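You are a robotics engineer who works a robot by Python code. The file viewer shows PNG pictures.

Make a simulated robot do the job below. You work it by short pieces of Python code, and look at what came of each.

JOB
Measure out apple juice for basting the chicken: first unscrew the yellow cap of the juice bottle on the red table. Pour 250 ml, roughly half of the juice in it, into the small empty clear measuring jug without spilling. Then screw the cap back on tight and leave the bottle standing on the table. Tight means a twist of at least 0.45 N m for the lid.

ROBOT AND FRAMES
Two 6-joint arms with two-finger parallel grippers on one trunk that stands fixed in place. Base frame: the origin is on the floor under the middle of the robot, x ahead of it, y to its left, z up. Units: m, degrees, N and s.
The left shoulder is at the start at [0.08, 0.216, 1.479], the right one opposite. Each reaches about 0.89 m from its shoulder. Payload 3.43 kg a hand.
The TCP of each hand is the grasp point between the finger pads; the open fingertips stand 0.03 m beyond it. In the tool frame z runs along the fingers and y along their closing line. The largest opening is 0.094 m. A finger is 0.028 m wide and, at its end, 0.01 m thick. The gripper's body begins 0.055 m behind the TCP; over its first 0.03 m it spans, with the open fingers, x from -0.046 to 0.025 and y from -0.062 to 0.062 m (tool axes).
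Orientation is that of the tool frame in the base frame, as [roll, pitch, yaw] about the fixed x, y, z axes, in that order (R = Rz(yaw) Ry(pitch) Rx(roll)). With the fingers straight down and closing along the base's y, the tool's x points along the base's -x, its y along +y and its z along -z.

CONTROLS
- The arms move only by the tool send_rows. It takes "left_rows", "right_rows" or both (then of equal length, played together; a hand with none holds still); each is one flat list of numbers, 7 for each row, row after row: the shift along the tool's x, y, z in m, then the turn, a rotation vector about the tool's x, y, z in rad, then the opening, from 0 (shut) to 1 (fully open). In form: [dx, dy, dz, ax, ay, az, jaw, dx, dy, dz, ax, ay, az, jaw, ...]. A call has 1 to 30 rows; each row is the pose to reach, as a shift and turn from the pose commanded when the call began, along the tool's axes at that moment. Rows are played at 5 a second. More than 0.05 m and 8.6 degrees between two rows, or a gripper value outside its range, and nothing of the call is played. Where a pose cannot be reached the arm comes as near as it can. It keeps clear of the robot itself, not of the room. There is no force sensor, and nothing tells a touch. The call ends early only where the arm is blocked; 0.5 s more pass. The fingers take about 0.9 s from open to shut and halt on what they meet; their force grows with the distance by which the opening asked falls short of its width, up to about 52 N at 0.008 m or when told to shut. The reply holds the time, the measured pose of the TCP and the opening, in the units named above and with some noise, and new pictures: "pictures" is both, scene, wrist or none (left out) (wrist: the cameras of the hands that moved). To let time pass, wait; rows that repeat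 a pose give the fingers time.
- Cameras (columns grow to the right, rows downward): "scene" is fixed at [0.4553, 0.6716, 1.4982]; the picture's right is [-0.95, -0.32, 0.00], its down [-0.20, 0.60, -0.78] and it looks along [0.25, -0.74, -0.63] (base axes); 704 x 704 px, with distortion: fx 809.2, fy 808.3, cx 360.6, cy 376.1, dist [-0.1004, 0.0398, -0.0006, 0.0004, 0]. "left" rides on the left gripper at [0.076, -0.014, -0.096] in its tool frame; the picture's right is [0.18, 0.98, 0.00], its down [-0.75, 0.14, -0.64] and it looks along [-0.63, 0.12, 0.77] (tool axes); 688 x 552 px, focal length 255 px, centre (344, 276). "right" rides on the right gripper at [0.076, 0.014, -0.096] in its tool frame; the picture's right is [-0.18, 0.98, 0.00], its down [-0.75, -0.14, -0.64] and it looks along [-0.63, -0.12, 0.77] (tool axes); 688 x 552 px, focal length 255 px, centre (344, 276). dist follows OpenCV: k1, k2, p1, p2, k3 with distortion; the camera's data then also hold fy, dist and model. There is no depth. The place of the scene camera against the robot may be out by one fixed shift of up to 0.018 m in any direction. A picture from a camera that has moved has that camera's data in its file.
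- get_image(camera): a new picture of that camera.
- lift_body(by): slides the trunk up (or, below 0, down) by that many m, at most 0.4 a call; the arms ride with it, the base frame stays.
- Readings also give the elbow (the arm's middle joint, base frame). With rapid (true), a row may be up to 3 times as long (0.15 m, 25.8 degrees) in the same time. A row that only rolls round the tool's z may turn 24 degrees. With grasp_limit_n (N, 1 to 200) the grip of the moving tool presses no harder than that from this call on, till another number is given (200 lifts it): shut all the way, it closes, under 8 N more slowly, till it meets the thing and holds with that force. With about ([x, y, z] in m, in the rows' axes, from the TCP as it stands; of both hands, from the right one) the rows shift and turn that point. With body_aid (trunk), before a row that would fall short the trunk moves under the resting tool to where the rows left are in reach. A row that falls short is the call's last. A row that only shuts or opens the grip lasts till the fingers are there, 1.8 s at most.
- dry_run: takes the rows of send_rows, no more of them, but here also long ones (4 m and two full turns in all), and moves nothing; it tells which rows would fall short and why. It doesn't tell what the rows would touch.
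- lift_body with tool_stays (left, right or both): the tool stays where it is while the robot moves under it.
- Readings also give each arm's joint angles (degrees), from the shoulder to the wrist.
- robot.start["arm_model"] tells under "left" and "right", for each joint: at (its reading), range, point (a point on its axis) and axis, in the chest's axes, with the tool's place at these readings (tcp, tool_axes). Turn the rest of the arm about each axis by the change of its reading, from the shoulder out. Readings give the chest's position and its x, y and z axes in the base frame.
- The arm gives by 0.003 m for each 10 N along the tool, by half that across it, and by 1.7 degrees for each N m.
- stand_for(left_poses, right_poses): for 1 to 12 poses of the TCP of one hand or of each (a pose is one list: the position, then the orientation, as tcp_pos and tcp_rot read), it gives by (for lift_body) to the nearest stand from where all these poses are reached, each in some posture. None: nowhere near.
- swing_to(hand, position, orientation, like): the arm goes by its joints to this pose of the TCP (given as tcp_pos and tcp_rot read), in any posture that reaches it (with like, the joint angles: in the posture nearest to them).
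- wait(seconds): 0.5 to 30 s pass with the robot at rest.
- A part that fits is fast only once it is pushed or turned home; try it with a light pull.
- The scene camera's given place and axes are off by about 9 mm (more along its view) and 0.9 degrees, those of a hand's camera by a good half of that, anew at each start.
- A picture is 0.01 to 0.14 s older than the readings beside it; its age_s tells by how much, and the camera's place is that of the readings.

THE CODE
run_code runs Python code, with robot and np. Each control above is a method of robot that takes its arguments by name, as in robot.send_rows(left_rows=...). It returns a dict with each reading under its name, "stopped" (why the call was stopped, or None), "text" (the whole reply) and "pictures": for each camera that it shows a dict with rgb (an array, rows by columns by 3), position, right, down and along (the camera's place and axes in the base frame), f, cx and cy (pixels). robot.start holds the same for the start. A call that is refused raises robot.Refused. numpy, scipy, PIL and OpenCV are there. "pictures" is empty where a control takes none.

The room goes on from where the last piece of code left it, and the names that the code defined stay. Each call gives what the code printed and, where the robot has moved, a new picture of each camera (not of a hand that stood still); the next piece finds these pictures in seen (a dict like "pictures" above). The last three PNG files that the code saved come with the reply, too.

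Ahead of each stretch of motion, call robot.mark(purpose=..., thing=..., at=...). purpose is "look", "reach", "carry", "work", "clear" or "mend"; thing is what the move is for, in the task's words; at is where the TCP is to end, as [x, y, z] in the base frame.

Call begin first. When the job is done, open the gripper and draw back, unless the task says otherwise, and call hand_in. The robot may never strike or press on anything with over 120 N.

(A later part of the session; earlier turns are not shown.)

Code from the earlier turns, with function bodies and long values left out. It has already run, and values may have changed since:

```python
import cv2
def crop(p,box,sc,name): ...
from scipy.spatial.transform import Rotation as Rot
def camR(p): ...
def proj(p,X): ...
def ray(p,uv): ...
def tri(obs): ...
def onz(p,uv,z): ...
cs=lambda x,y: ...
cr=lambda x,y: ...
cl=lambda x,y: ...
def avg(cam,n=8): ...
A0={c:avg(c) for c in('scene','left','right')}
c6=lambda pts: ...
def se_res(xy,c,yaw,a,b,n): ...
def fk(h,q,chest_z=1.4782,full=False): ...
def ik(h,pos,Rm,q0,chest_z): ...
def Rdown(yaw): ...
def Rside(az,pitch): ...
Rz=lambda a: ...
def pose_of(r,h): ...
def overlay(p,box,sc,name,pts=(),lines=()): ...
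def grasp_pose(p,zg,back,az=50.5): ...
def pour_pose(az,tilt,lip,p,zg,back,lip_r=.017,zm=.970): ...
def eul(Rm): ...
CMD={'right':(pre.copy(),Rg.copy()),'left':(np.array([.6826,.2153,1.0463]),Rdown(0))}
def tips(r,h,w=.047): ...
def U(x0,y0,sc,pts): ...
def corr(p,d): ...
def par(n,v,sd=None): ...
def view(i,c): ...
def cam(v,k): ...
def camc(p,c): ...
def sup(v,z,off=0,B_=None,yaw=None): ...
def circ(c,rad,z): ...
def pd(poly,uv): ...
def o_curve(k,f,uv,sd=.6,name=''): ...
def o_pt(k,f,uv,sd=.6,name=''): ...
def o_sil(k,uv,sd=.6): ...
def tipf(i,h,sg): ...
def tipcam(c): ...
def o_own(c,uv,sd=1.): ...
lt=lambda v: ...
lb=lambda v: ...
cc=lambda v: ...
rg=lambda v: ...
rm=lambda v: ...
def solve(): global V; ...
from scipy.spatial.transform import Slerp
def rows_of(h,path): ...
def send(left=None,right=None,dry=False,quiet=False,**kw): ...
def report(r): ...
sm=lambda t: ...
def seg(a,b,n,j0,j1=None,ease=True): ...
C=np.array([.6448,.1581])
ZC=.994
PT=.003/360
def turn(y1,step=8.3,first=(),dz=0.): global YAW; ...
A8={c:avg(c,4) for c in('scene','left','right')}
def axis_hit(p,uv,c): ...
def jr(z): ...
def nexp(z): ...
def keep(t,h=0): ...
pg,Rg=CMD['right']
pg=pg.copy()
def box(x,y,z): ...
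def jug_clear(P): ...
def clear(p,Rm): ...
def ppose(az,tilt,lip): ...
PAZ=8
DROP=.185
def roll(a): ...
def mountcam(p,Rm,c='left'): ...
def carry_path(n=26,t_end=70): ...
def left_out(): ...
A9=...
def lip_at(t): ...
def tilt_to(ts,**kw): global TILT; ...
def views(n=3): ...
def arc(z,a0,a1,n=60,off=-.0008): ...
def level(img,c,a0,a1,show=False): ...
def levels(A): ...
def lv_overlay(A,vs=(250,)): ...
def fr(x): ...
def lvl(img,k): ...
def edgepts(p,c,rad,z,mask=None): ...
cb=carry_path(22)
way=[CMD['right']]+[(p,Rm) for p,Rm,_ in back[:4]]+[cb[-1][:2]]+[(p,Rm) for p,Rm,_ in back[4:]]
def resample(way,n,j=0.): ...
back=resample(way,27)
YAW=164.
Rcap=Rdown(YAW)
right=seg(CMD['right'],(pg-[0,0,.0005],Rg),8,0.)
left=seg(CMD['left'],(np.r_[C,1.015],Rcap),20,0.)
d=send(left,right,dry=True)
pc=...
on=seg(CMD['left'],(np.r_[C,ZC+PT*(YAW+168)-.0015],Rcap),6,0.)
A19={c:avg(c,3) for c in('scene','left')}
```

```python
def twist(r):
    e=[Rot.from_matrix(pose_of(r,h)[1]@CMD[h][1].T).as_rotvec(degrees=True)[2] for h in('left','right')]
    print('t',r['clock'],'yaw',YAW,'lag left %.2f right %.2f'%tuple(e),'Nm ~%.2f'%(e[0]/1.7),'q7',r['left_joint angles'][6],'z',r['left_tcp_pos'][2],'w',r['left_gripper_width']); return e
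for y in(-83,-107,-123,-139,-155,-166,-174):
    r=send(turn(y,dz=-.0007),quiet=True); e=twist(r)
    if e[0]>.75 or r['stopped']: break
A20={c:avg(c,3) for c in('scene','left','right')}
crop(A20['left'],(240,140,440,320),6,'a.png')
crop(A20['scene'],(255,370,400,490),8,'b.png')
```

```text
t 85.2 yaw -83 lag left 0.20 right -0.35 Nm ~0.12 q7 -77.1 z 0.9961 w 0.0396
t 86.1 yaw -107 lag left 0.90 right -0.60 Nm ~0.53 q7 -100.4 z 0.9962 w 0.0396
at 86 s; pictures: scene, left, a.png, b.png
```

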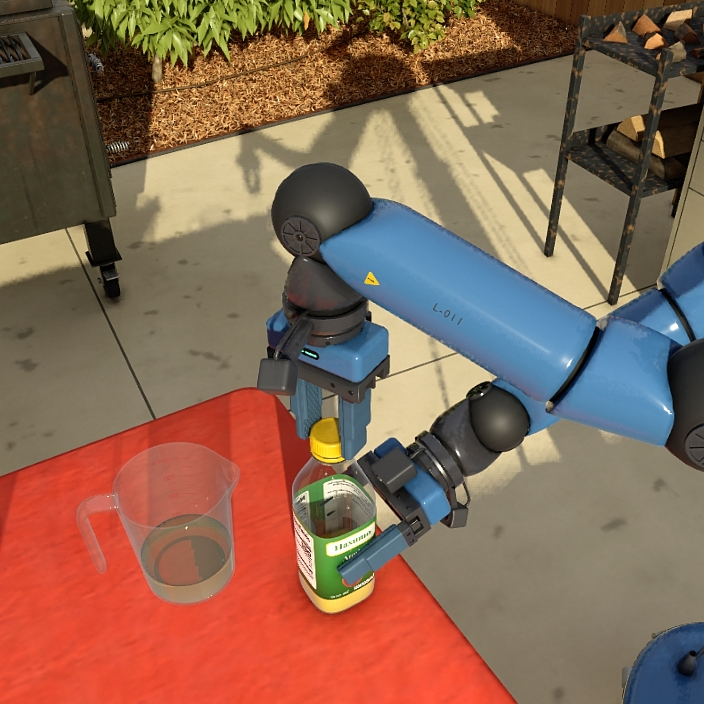

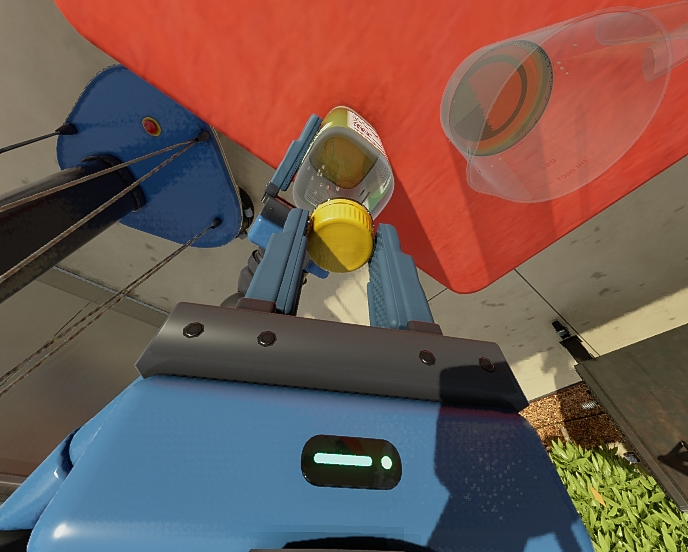

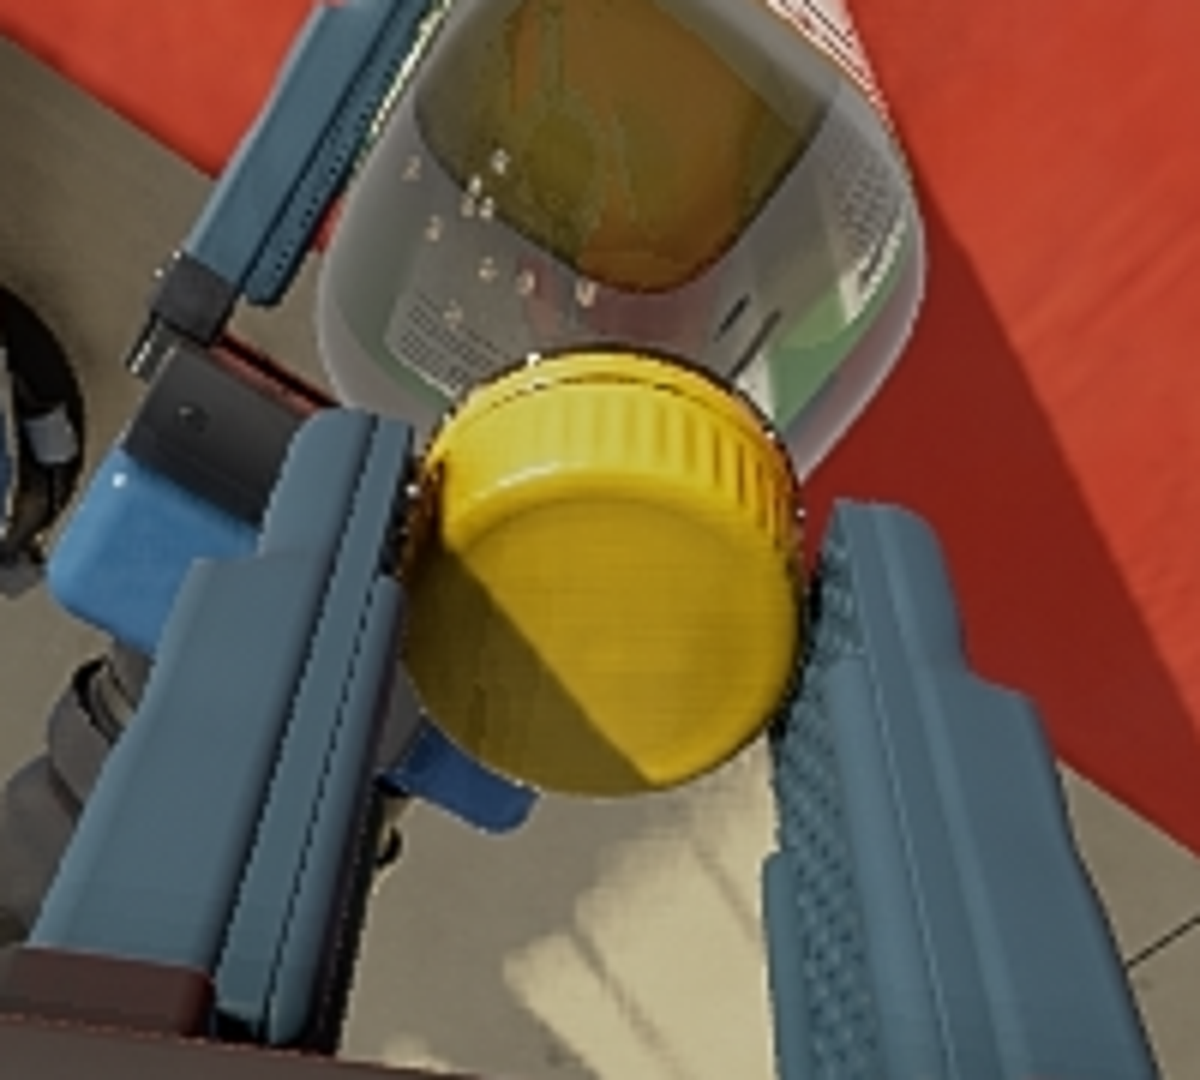

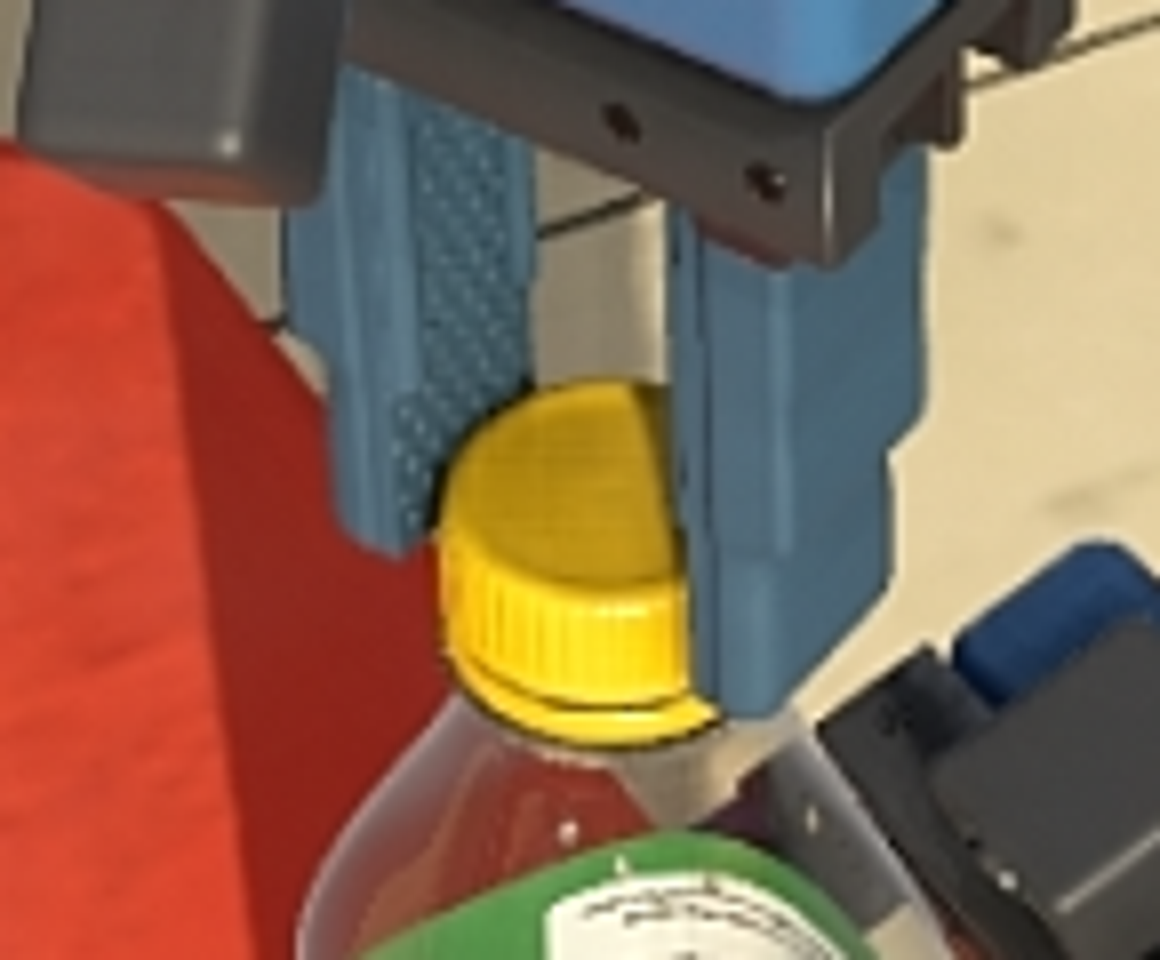

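```python
for k in range(4):
    r=send(turn(YAW-5,step=2.6,dz=-.0005),quiet=True); e=twist(r)
    if e[0]>1.55 or r['stopped']: break
report(r)
A21={c:avg(c,3) for c in('scene','left','right')}
crop(A21['left'],(240,140,440,320),6,'a.png')
crop(A21['scene'],(255,370,400,490),8,'b.png')
```

```text
t 87.0 yaw -112 lag left 1.10 right -0.38 Nm ~0.65 q7 -105.1 z 0.9963 w 0.0396
t 87.7 yaw -117 lag left 1.20 right -0.38 Nm ~0.71 q7 -110.0 z 0.996 w 0.0396
t 88.4 yaw -122 lag left 1.60 right -0.60 Nm ~0.94 q7 -114.6 z 0.9968 w 0.0396
t 88.4 chest 1.3747
  left [0.6434 0.1578 0.9968] err mm [-1.4 -0.3  2.9] deg [ 0.22 -0.02  1.6 ] w 0.0396 [-5.9, 39.3, 0.0, 72.6, -0.2, -111.9, -114.6]
  right [0.6369 0.1494 0.8263] err mm [-1.2 -0.7  1.8] deg [ 0.08 -0.06 -0.6 ] w 0.0759 [-27.0, 33.9, 0.0, 24.6, 114.8, -23.2, -124.7]
at 88 s; pictures: scene, left, a.png, b.png
```

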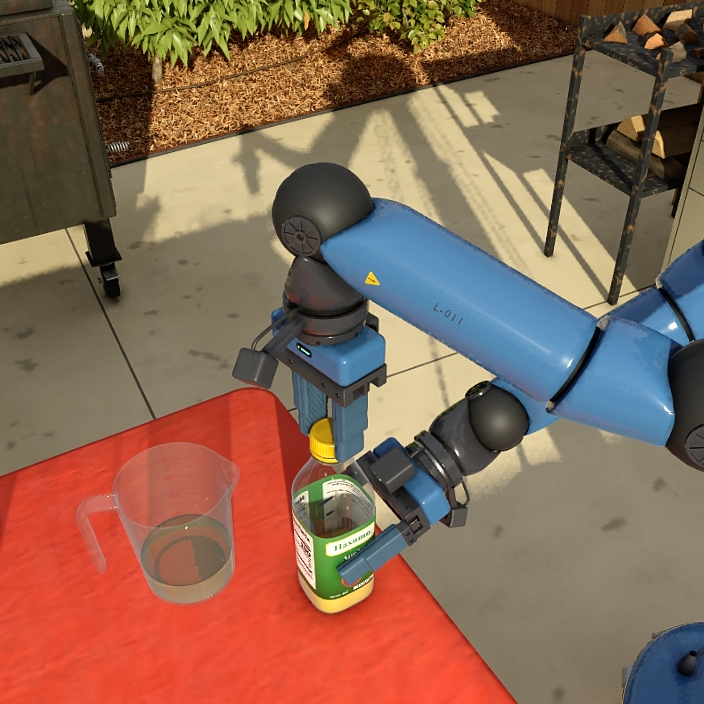

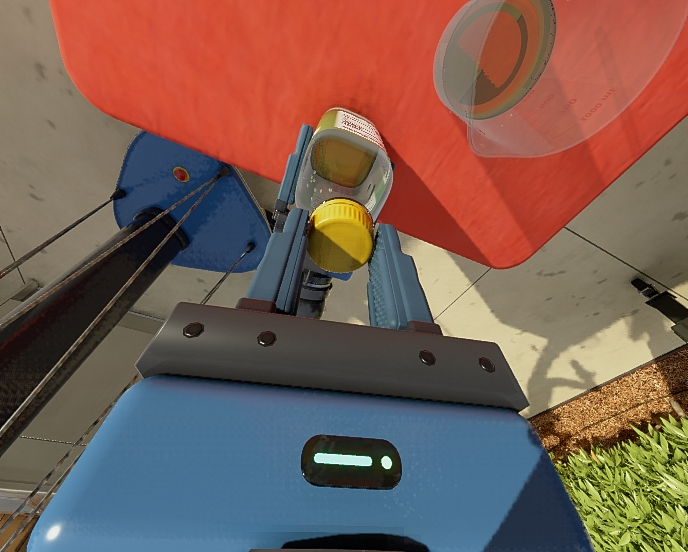

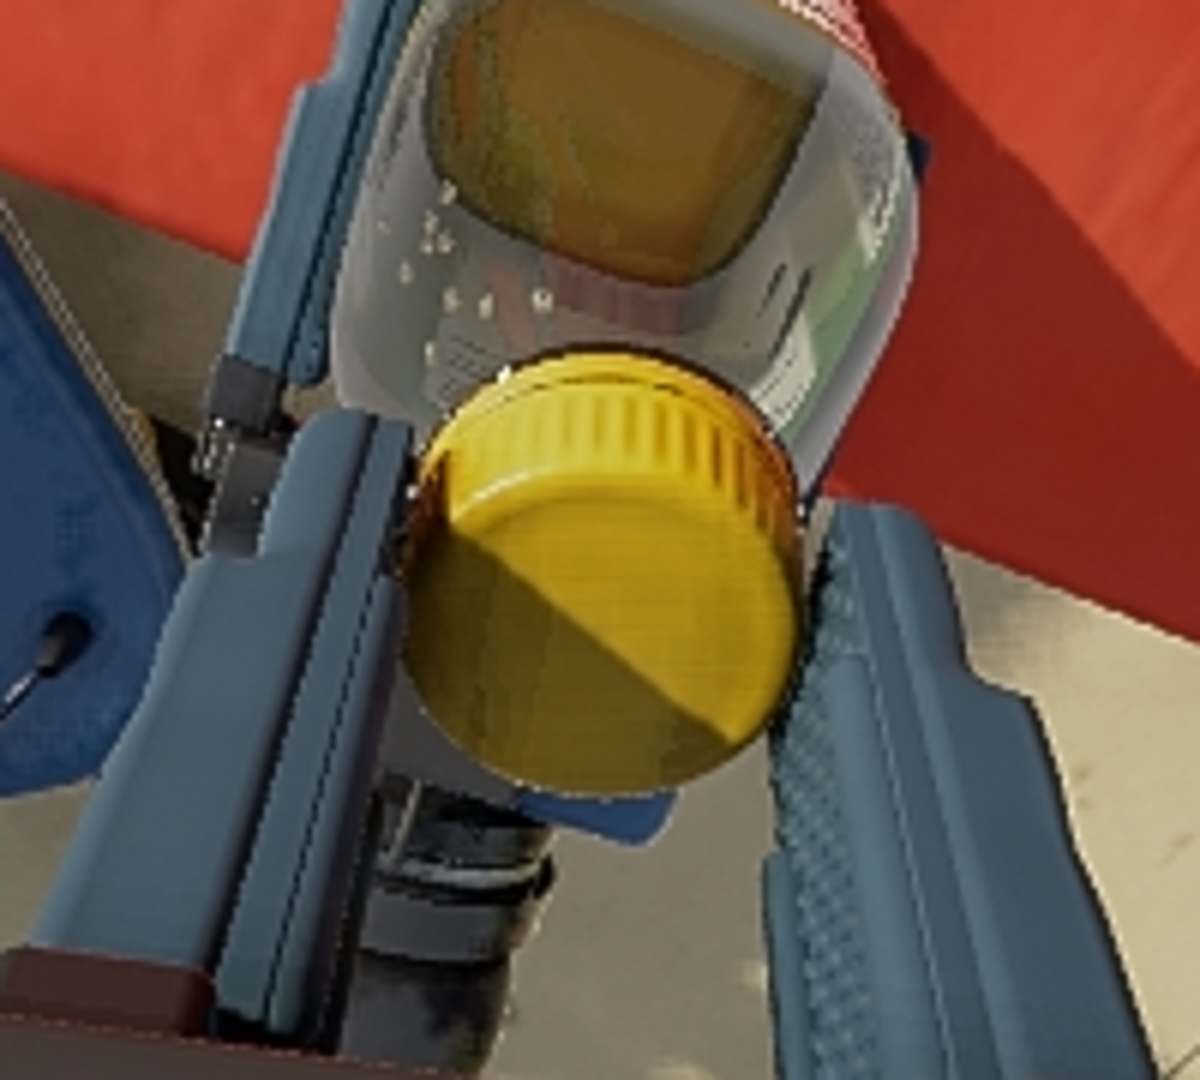

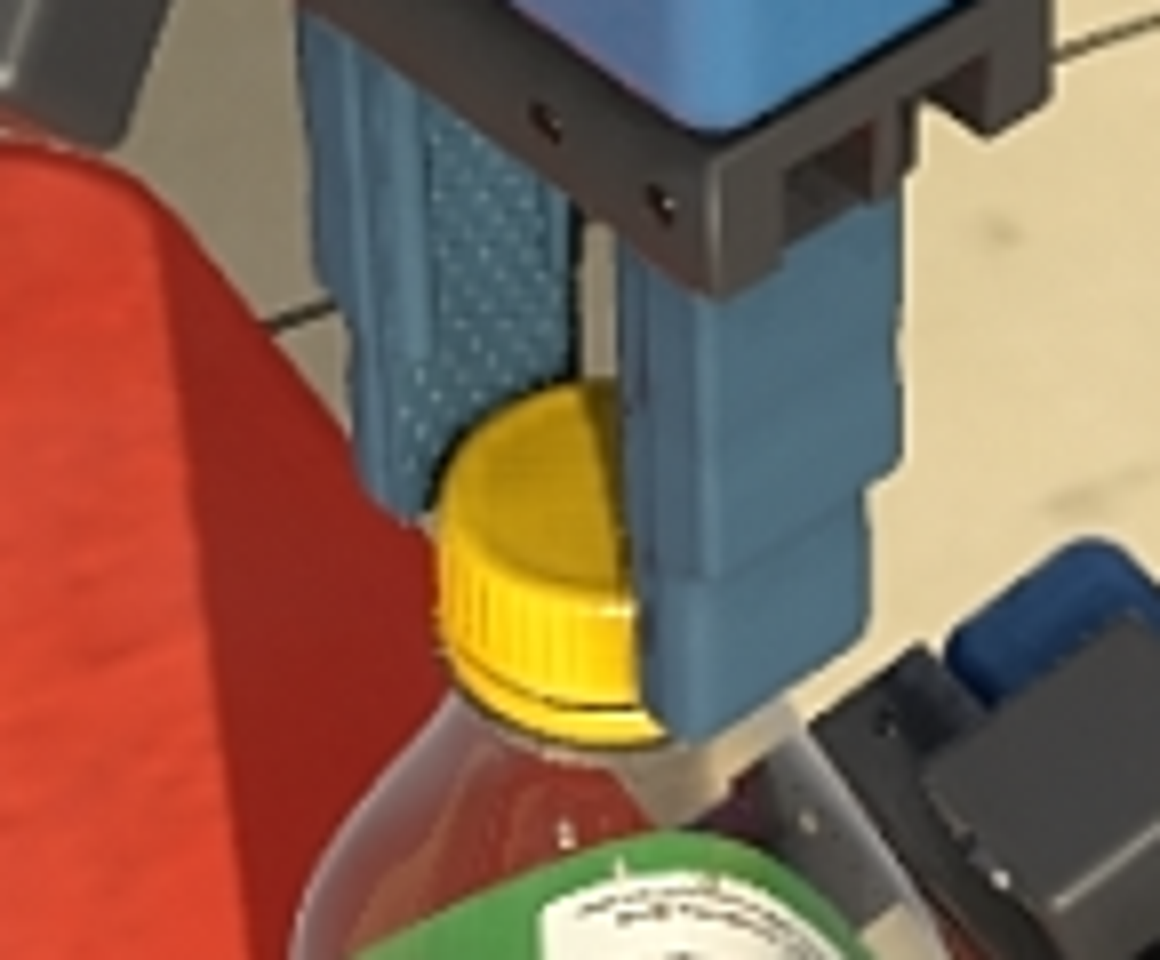

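```python
pl,Rl=CMD['left']; pr,Rr_=CMD['right']
robot.mark(purpose='clear',thing='yellow cap and juice bottle',at=[float(v) for v in pr-.13*Rr_[:,2]])
r=send([(pl,Rl,.8)],quiet=True)
print(r['left_gripper_width'])
left=seg((pl,Rl),(np.r_[C,1.018],Rl),6,.8,1.)
right=[(pr,Rr_,1.)]*4+seg((pr,Rr_),(pr-.13*Rr_[:,2],Rr_),10,1.)
r=send(left,right)
if not r['stopped']:
    robot.mark(purpose='clear',thing='juice bottle',at=[float(C[0]),float(C[1]),1.118])
    r=robot.lift_body(by=.10); print(r['text'])
A22={c:avg(c,5) for c in('scene','left','right')}
crop(A22['scene'],(60,390,400,640),4,'a.png')
crop(A22['left'],(270,20,600,260),4,'b.png')
print('bottle vs start',pc(A0['scene'],A22['scene'],(292,520,372,600)),'cap',pc(A0['scene'],A22['scene'],(305,415,357,467)),'jug handle',pc(A0['scene'],A22['scene'],(70,480,126,580)))
```

```text
0.0754
t 93.3 chest 1.3747
  left [0.6431 0.1582 1.0175] err mm [-1.7  0.1 -0.5] deg [0.14 0.03 0.1 ] w 0.0924 [-5.9, 40.5, 0.0, 74.7, -0.2, -115.2, -116.1]
  right [0.5598 0.0545 0.8697] err mm [ 0.5 -2.3  0.7] deg [-0.04 -0.05  0.11] w 0.0939 [-19.2, 4.6, 0.0, 78.5, 63.4, -32.5, -70.8]
clock: 95.1
left_tcp_pos: [0.6444, 0.1585, 1.118]
left_tcp_rot: [-179.8, -0.1, 58.1]
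left_gripper_width: 0.0924
left_joint angles: [-5.9, 40.5, 0.0, 74.5, -0.2, -115.1, -116.1]
left_elbow: [0.3423, 0.1879, 1.223]
right_tcp_pos: [0.5598, 0.0558, 0.968]
right_tcp_rot: [-179.8, 70.0, -129.9]
right_gripper_width: 0.0939
right_joint angles: [-19.2, 4.5, 0.0, 78.3, 63.6, -32.4, -71.1]
right_elbow: [0.1432, -0.1936, 1.1163]
trunk travel left (down, up): [-0.806, 0.034]
chest position: [0.0002, 0.001, 1.4735]
chest axes: [[1.0, 0.0, -0.0005], [0.0, 1.0, -0.0001], [0.0005, 0.0001, 1.0]]
bottle vs start ((0.03200538917471363, 0.8613993900824255), 0.9799468416598637) cap ((0.210740082478857, 0.7435374866098456), 0.9512749384205468) jug handle ((-0.030459488537413648, -0.007206216964554812), 1.0053605821813607)
at 95 s; pictures: scene, right, left, a.png, b.png
```

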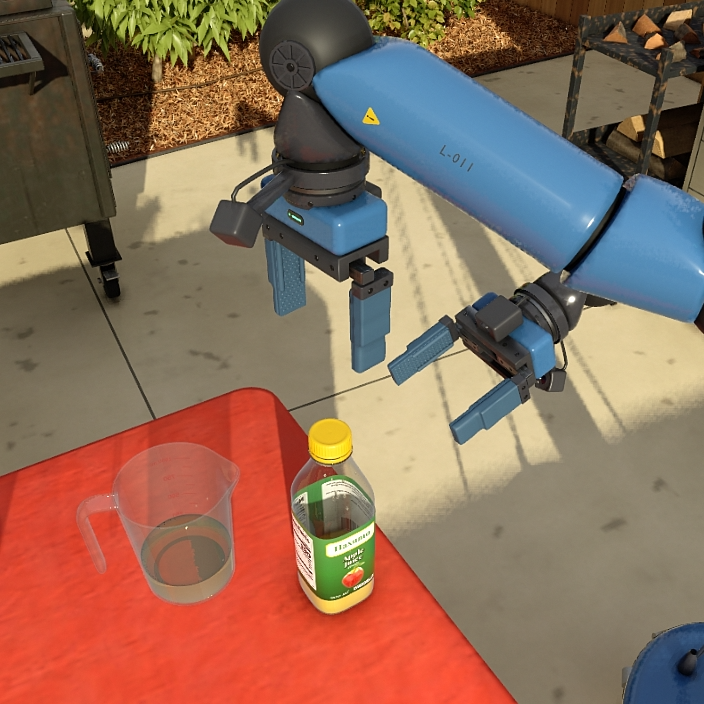

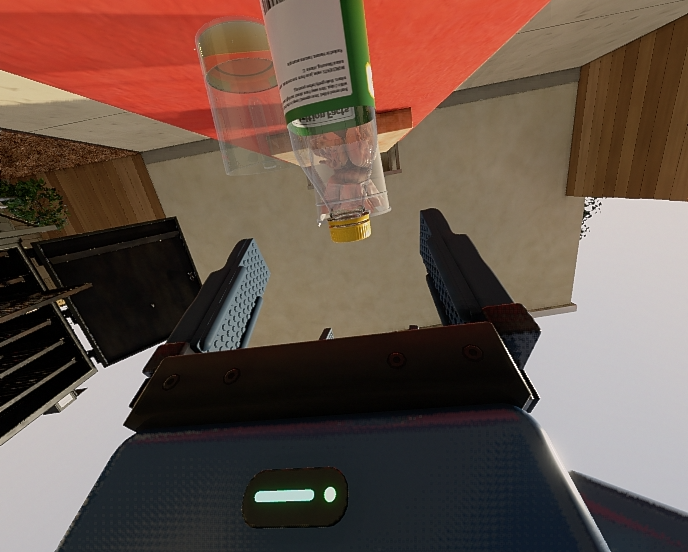

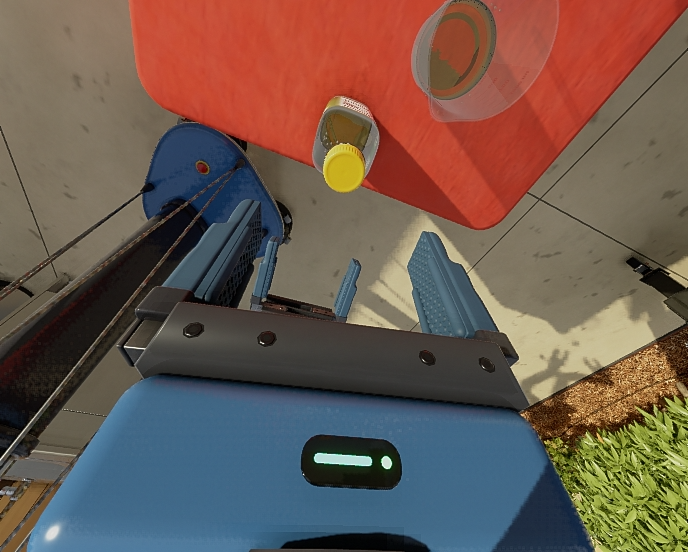

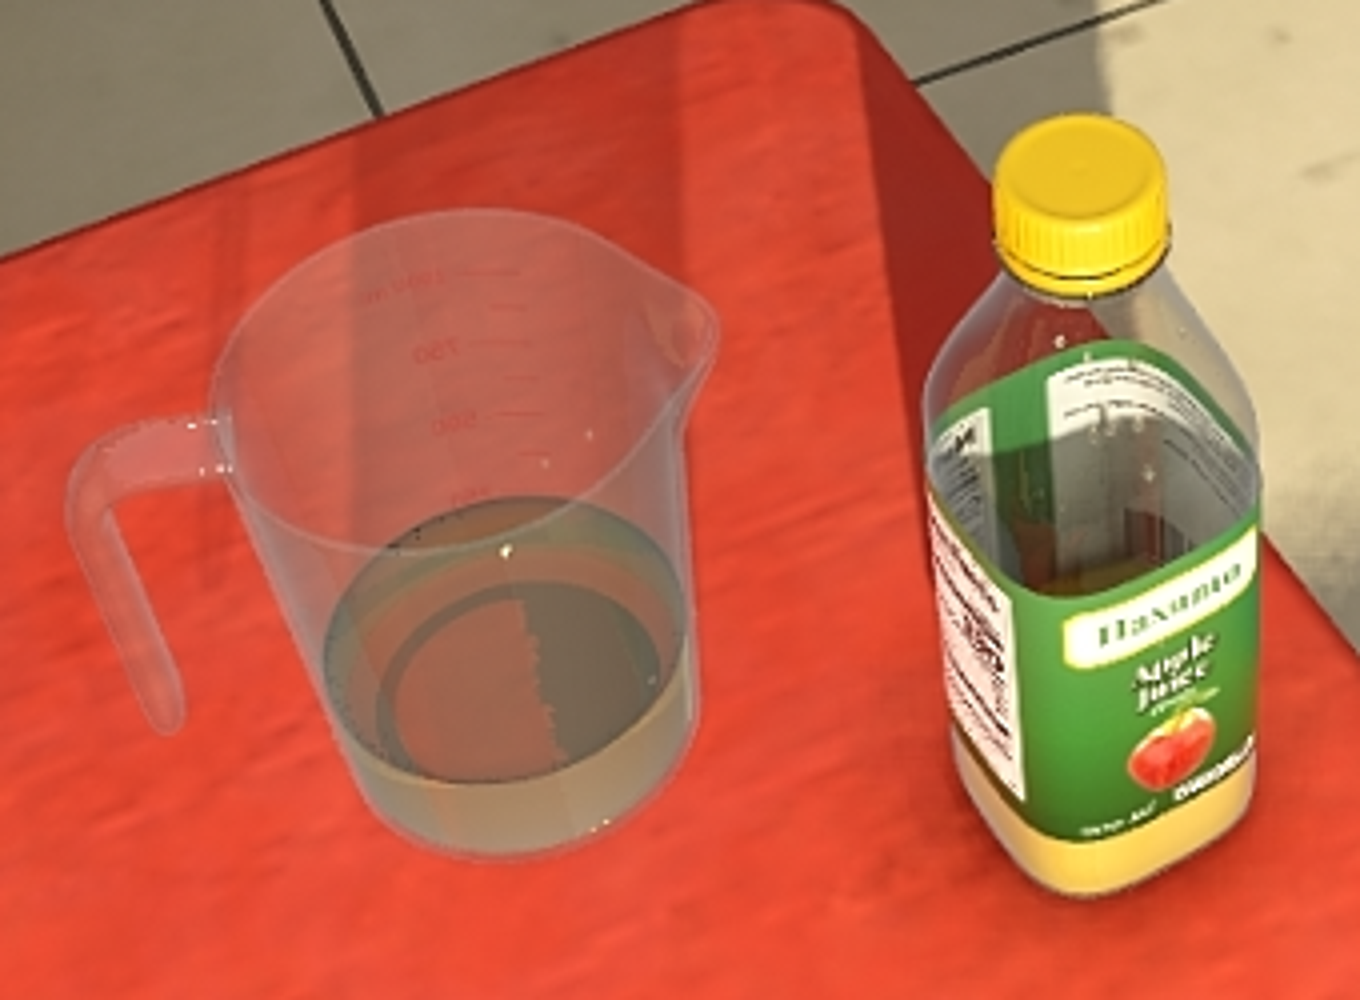

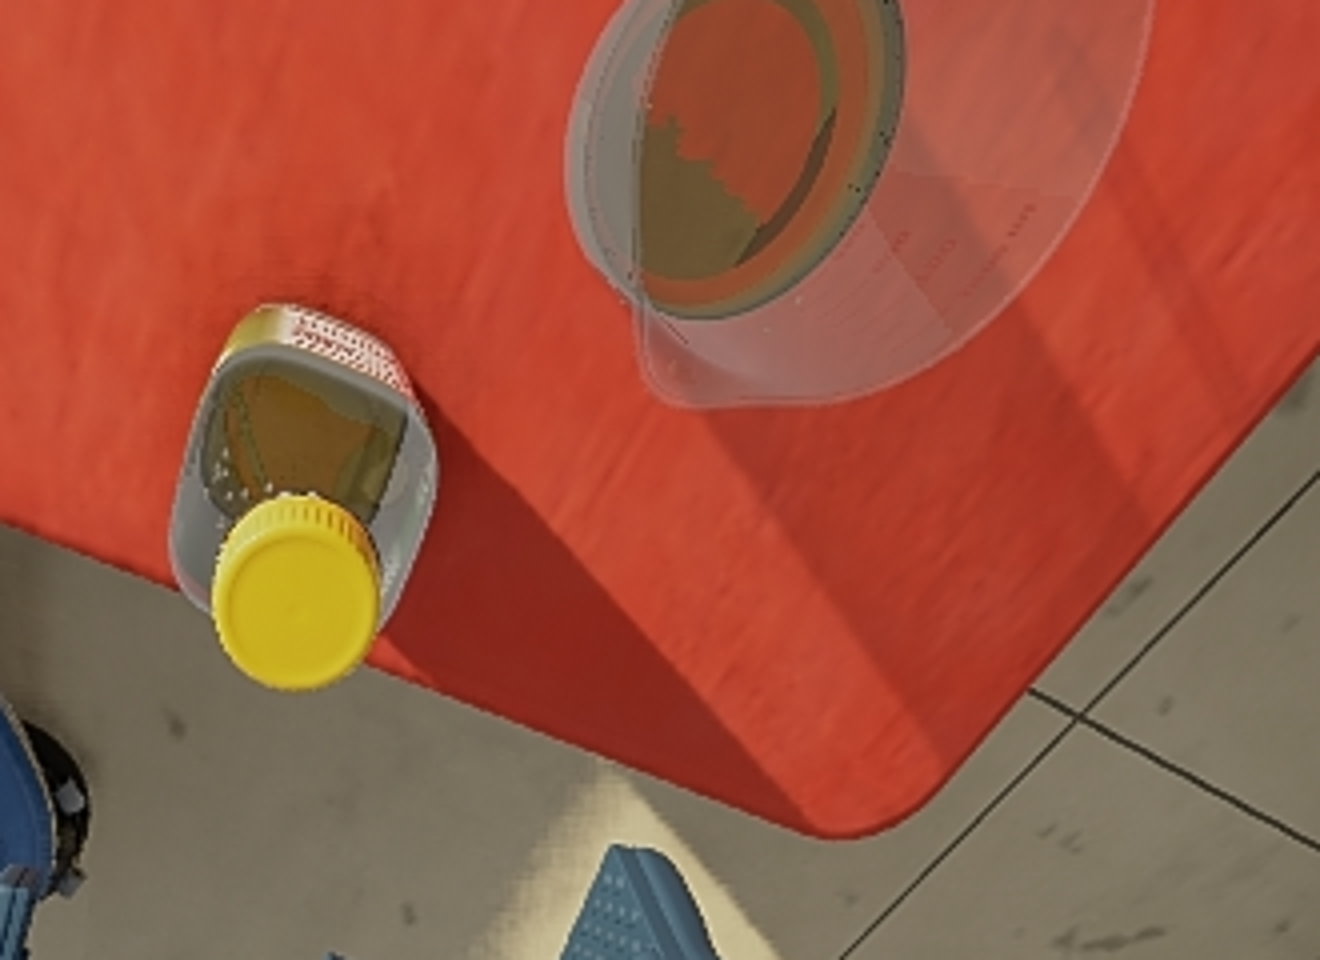

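Request:
hand_in()

```text
Handed in.
```

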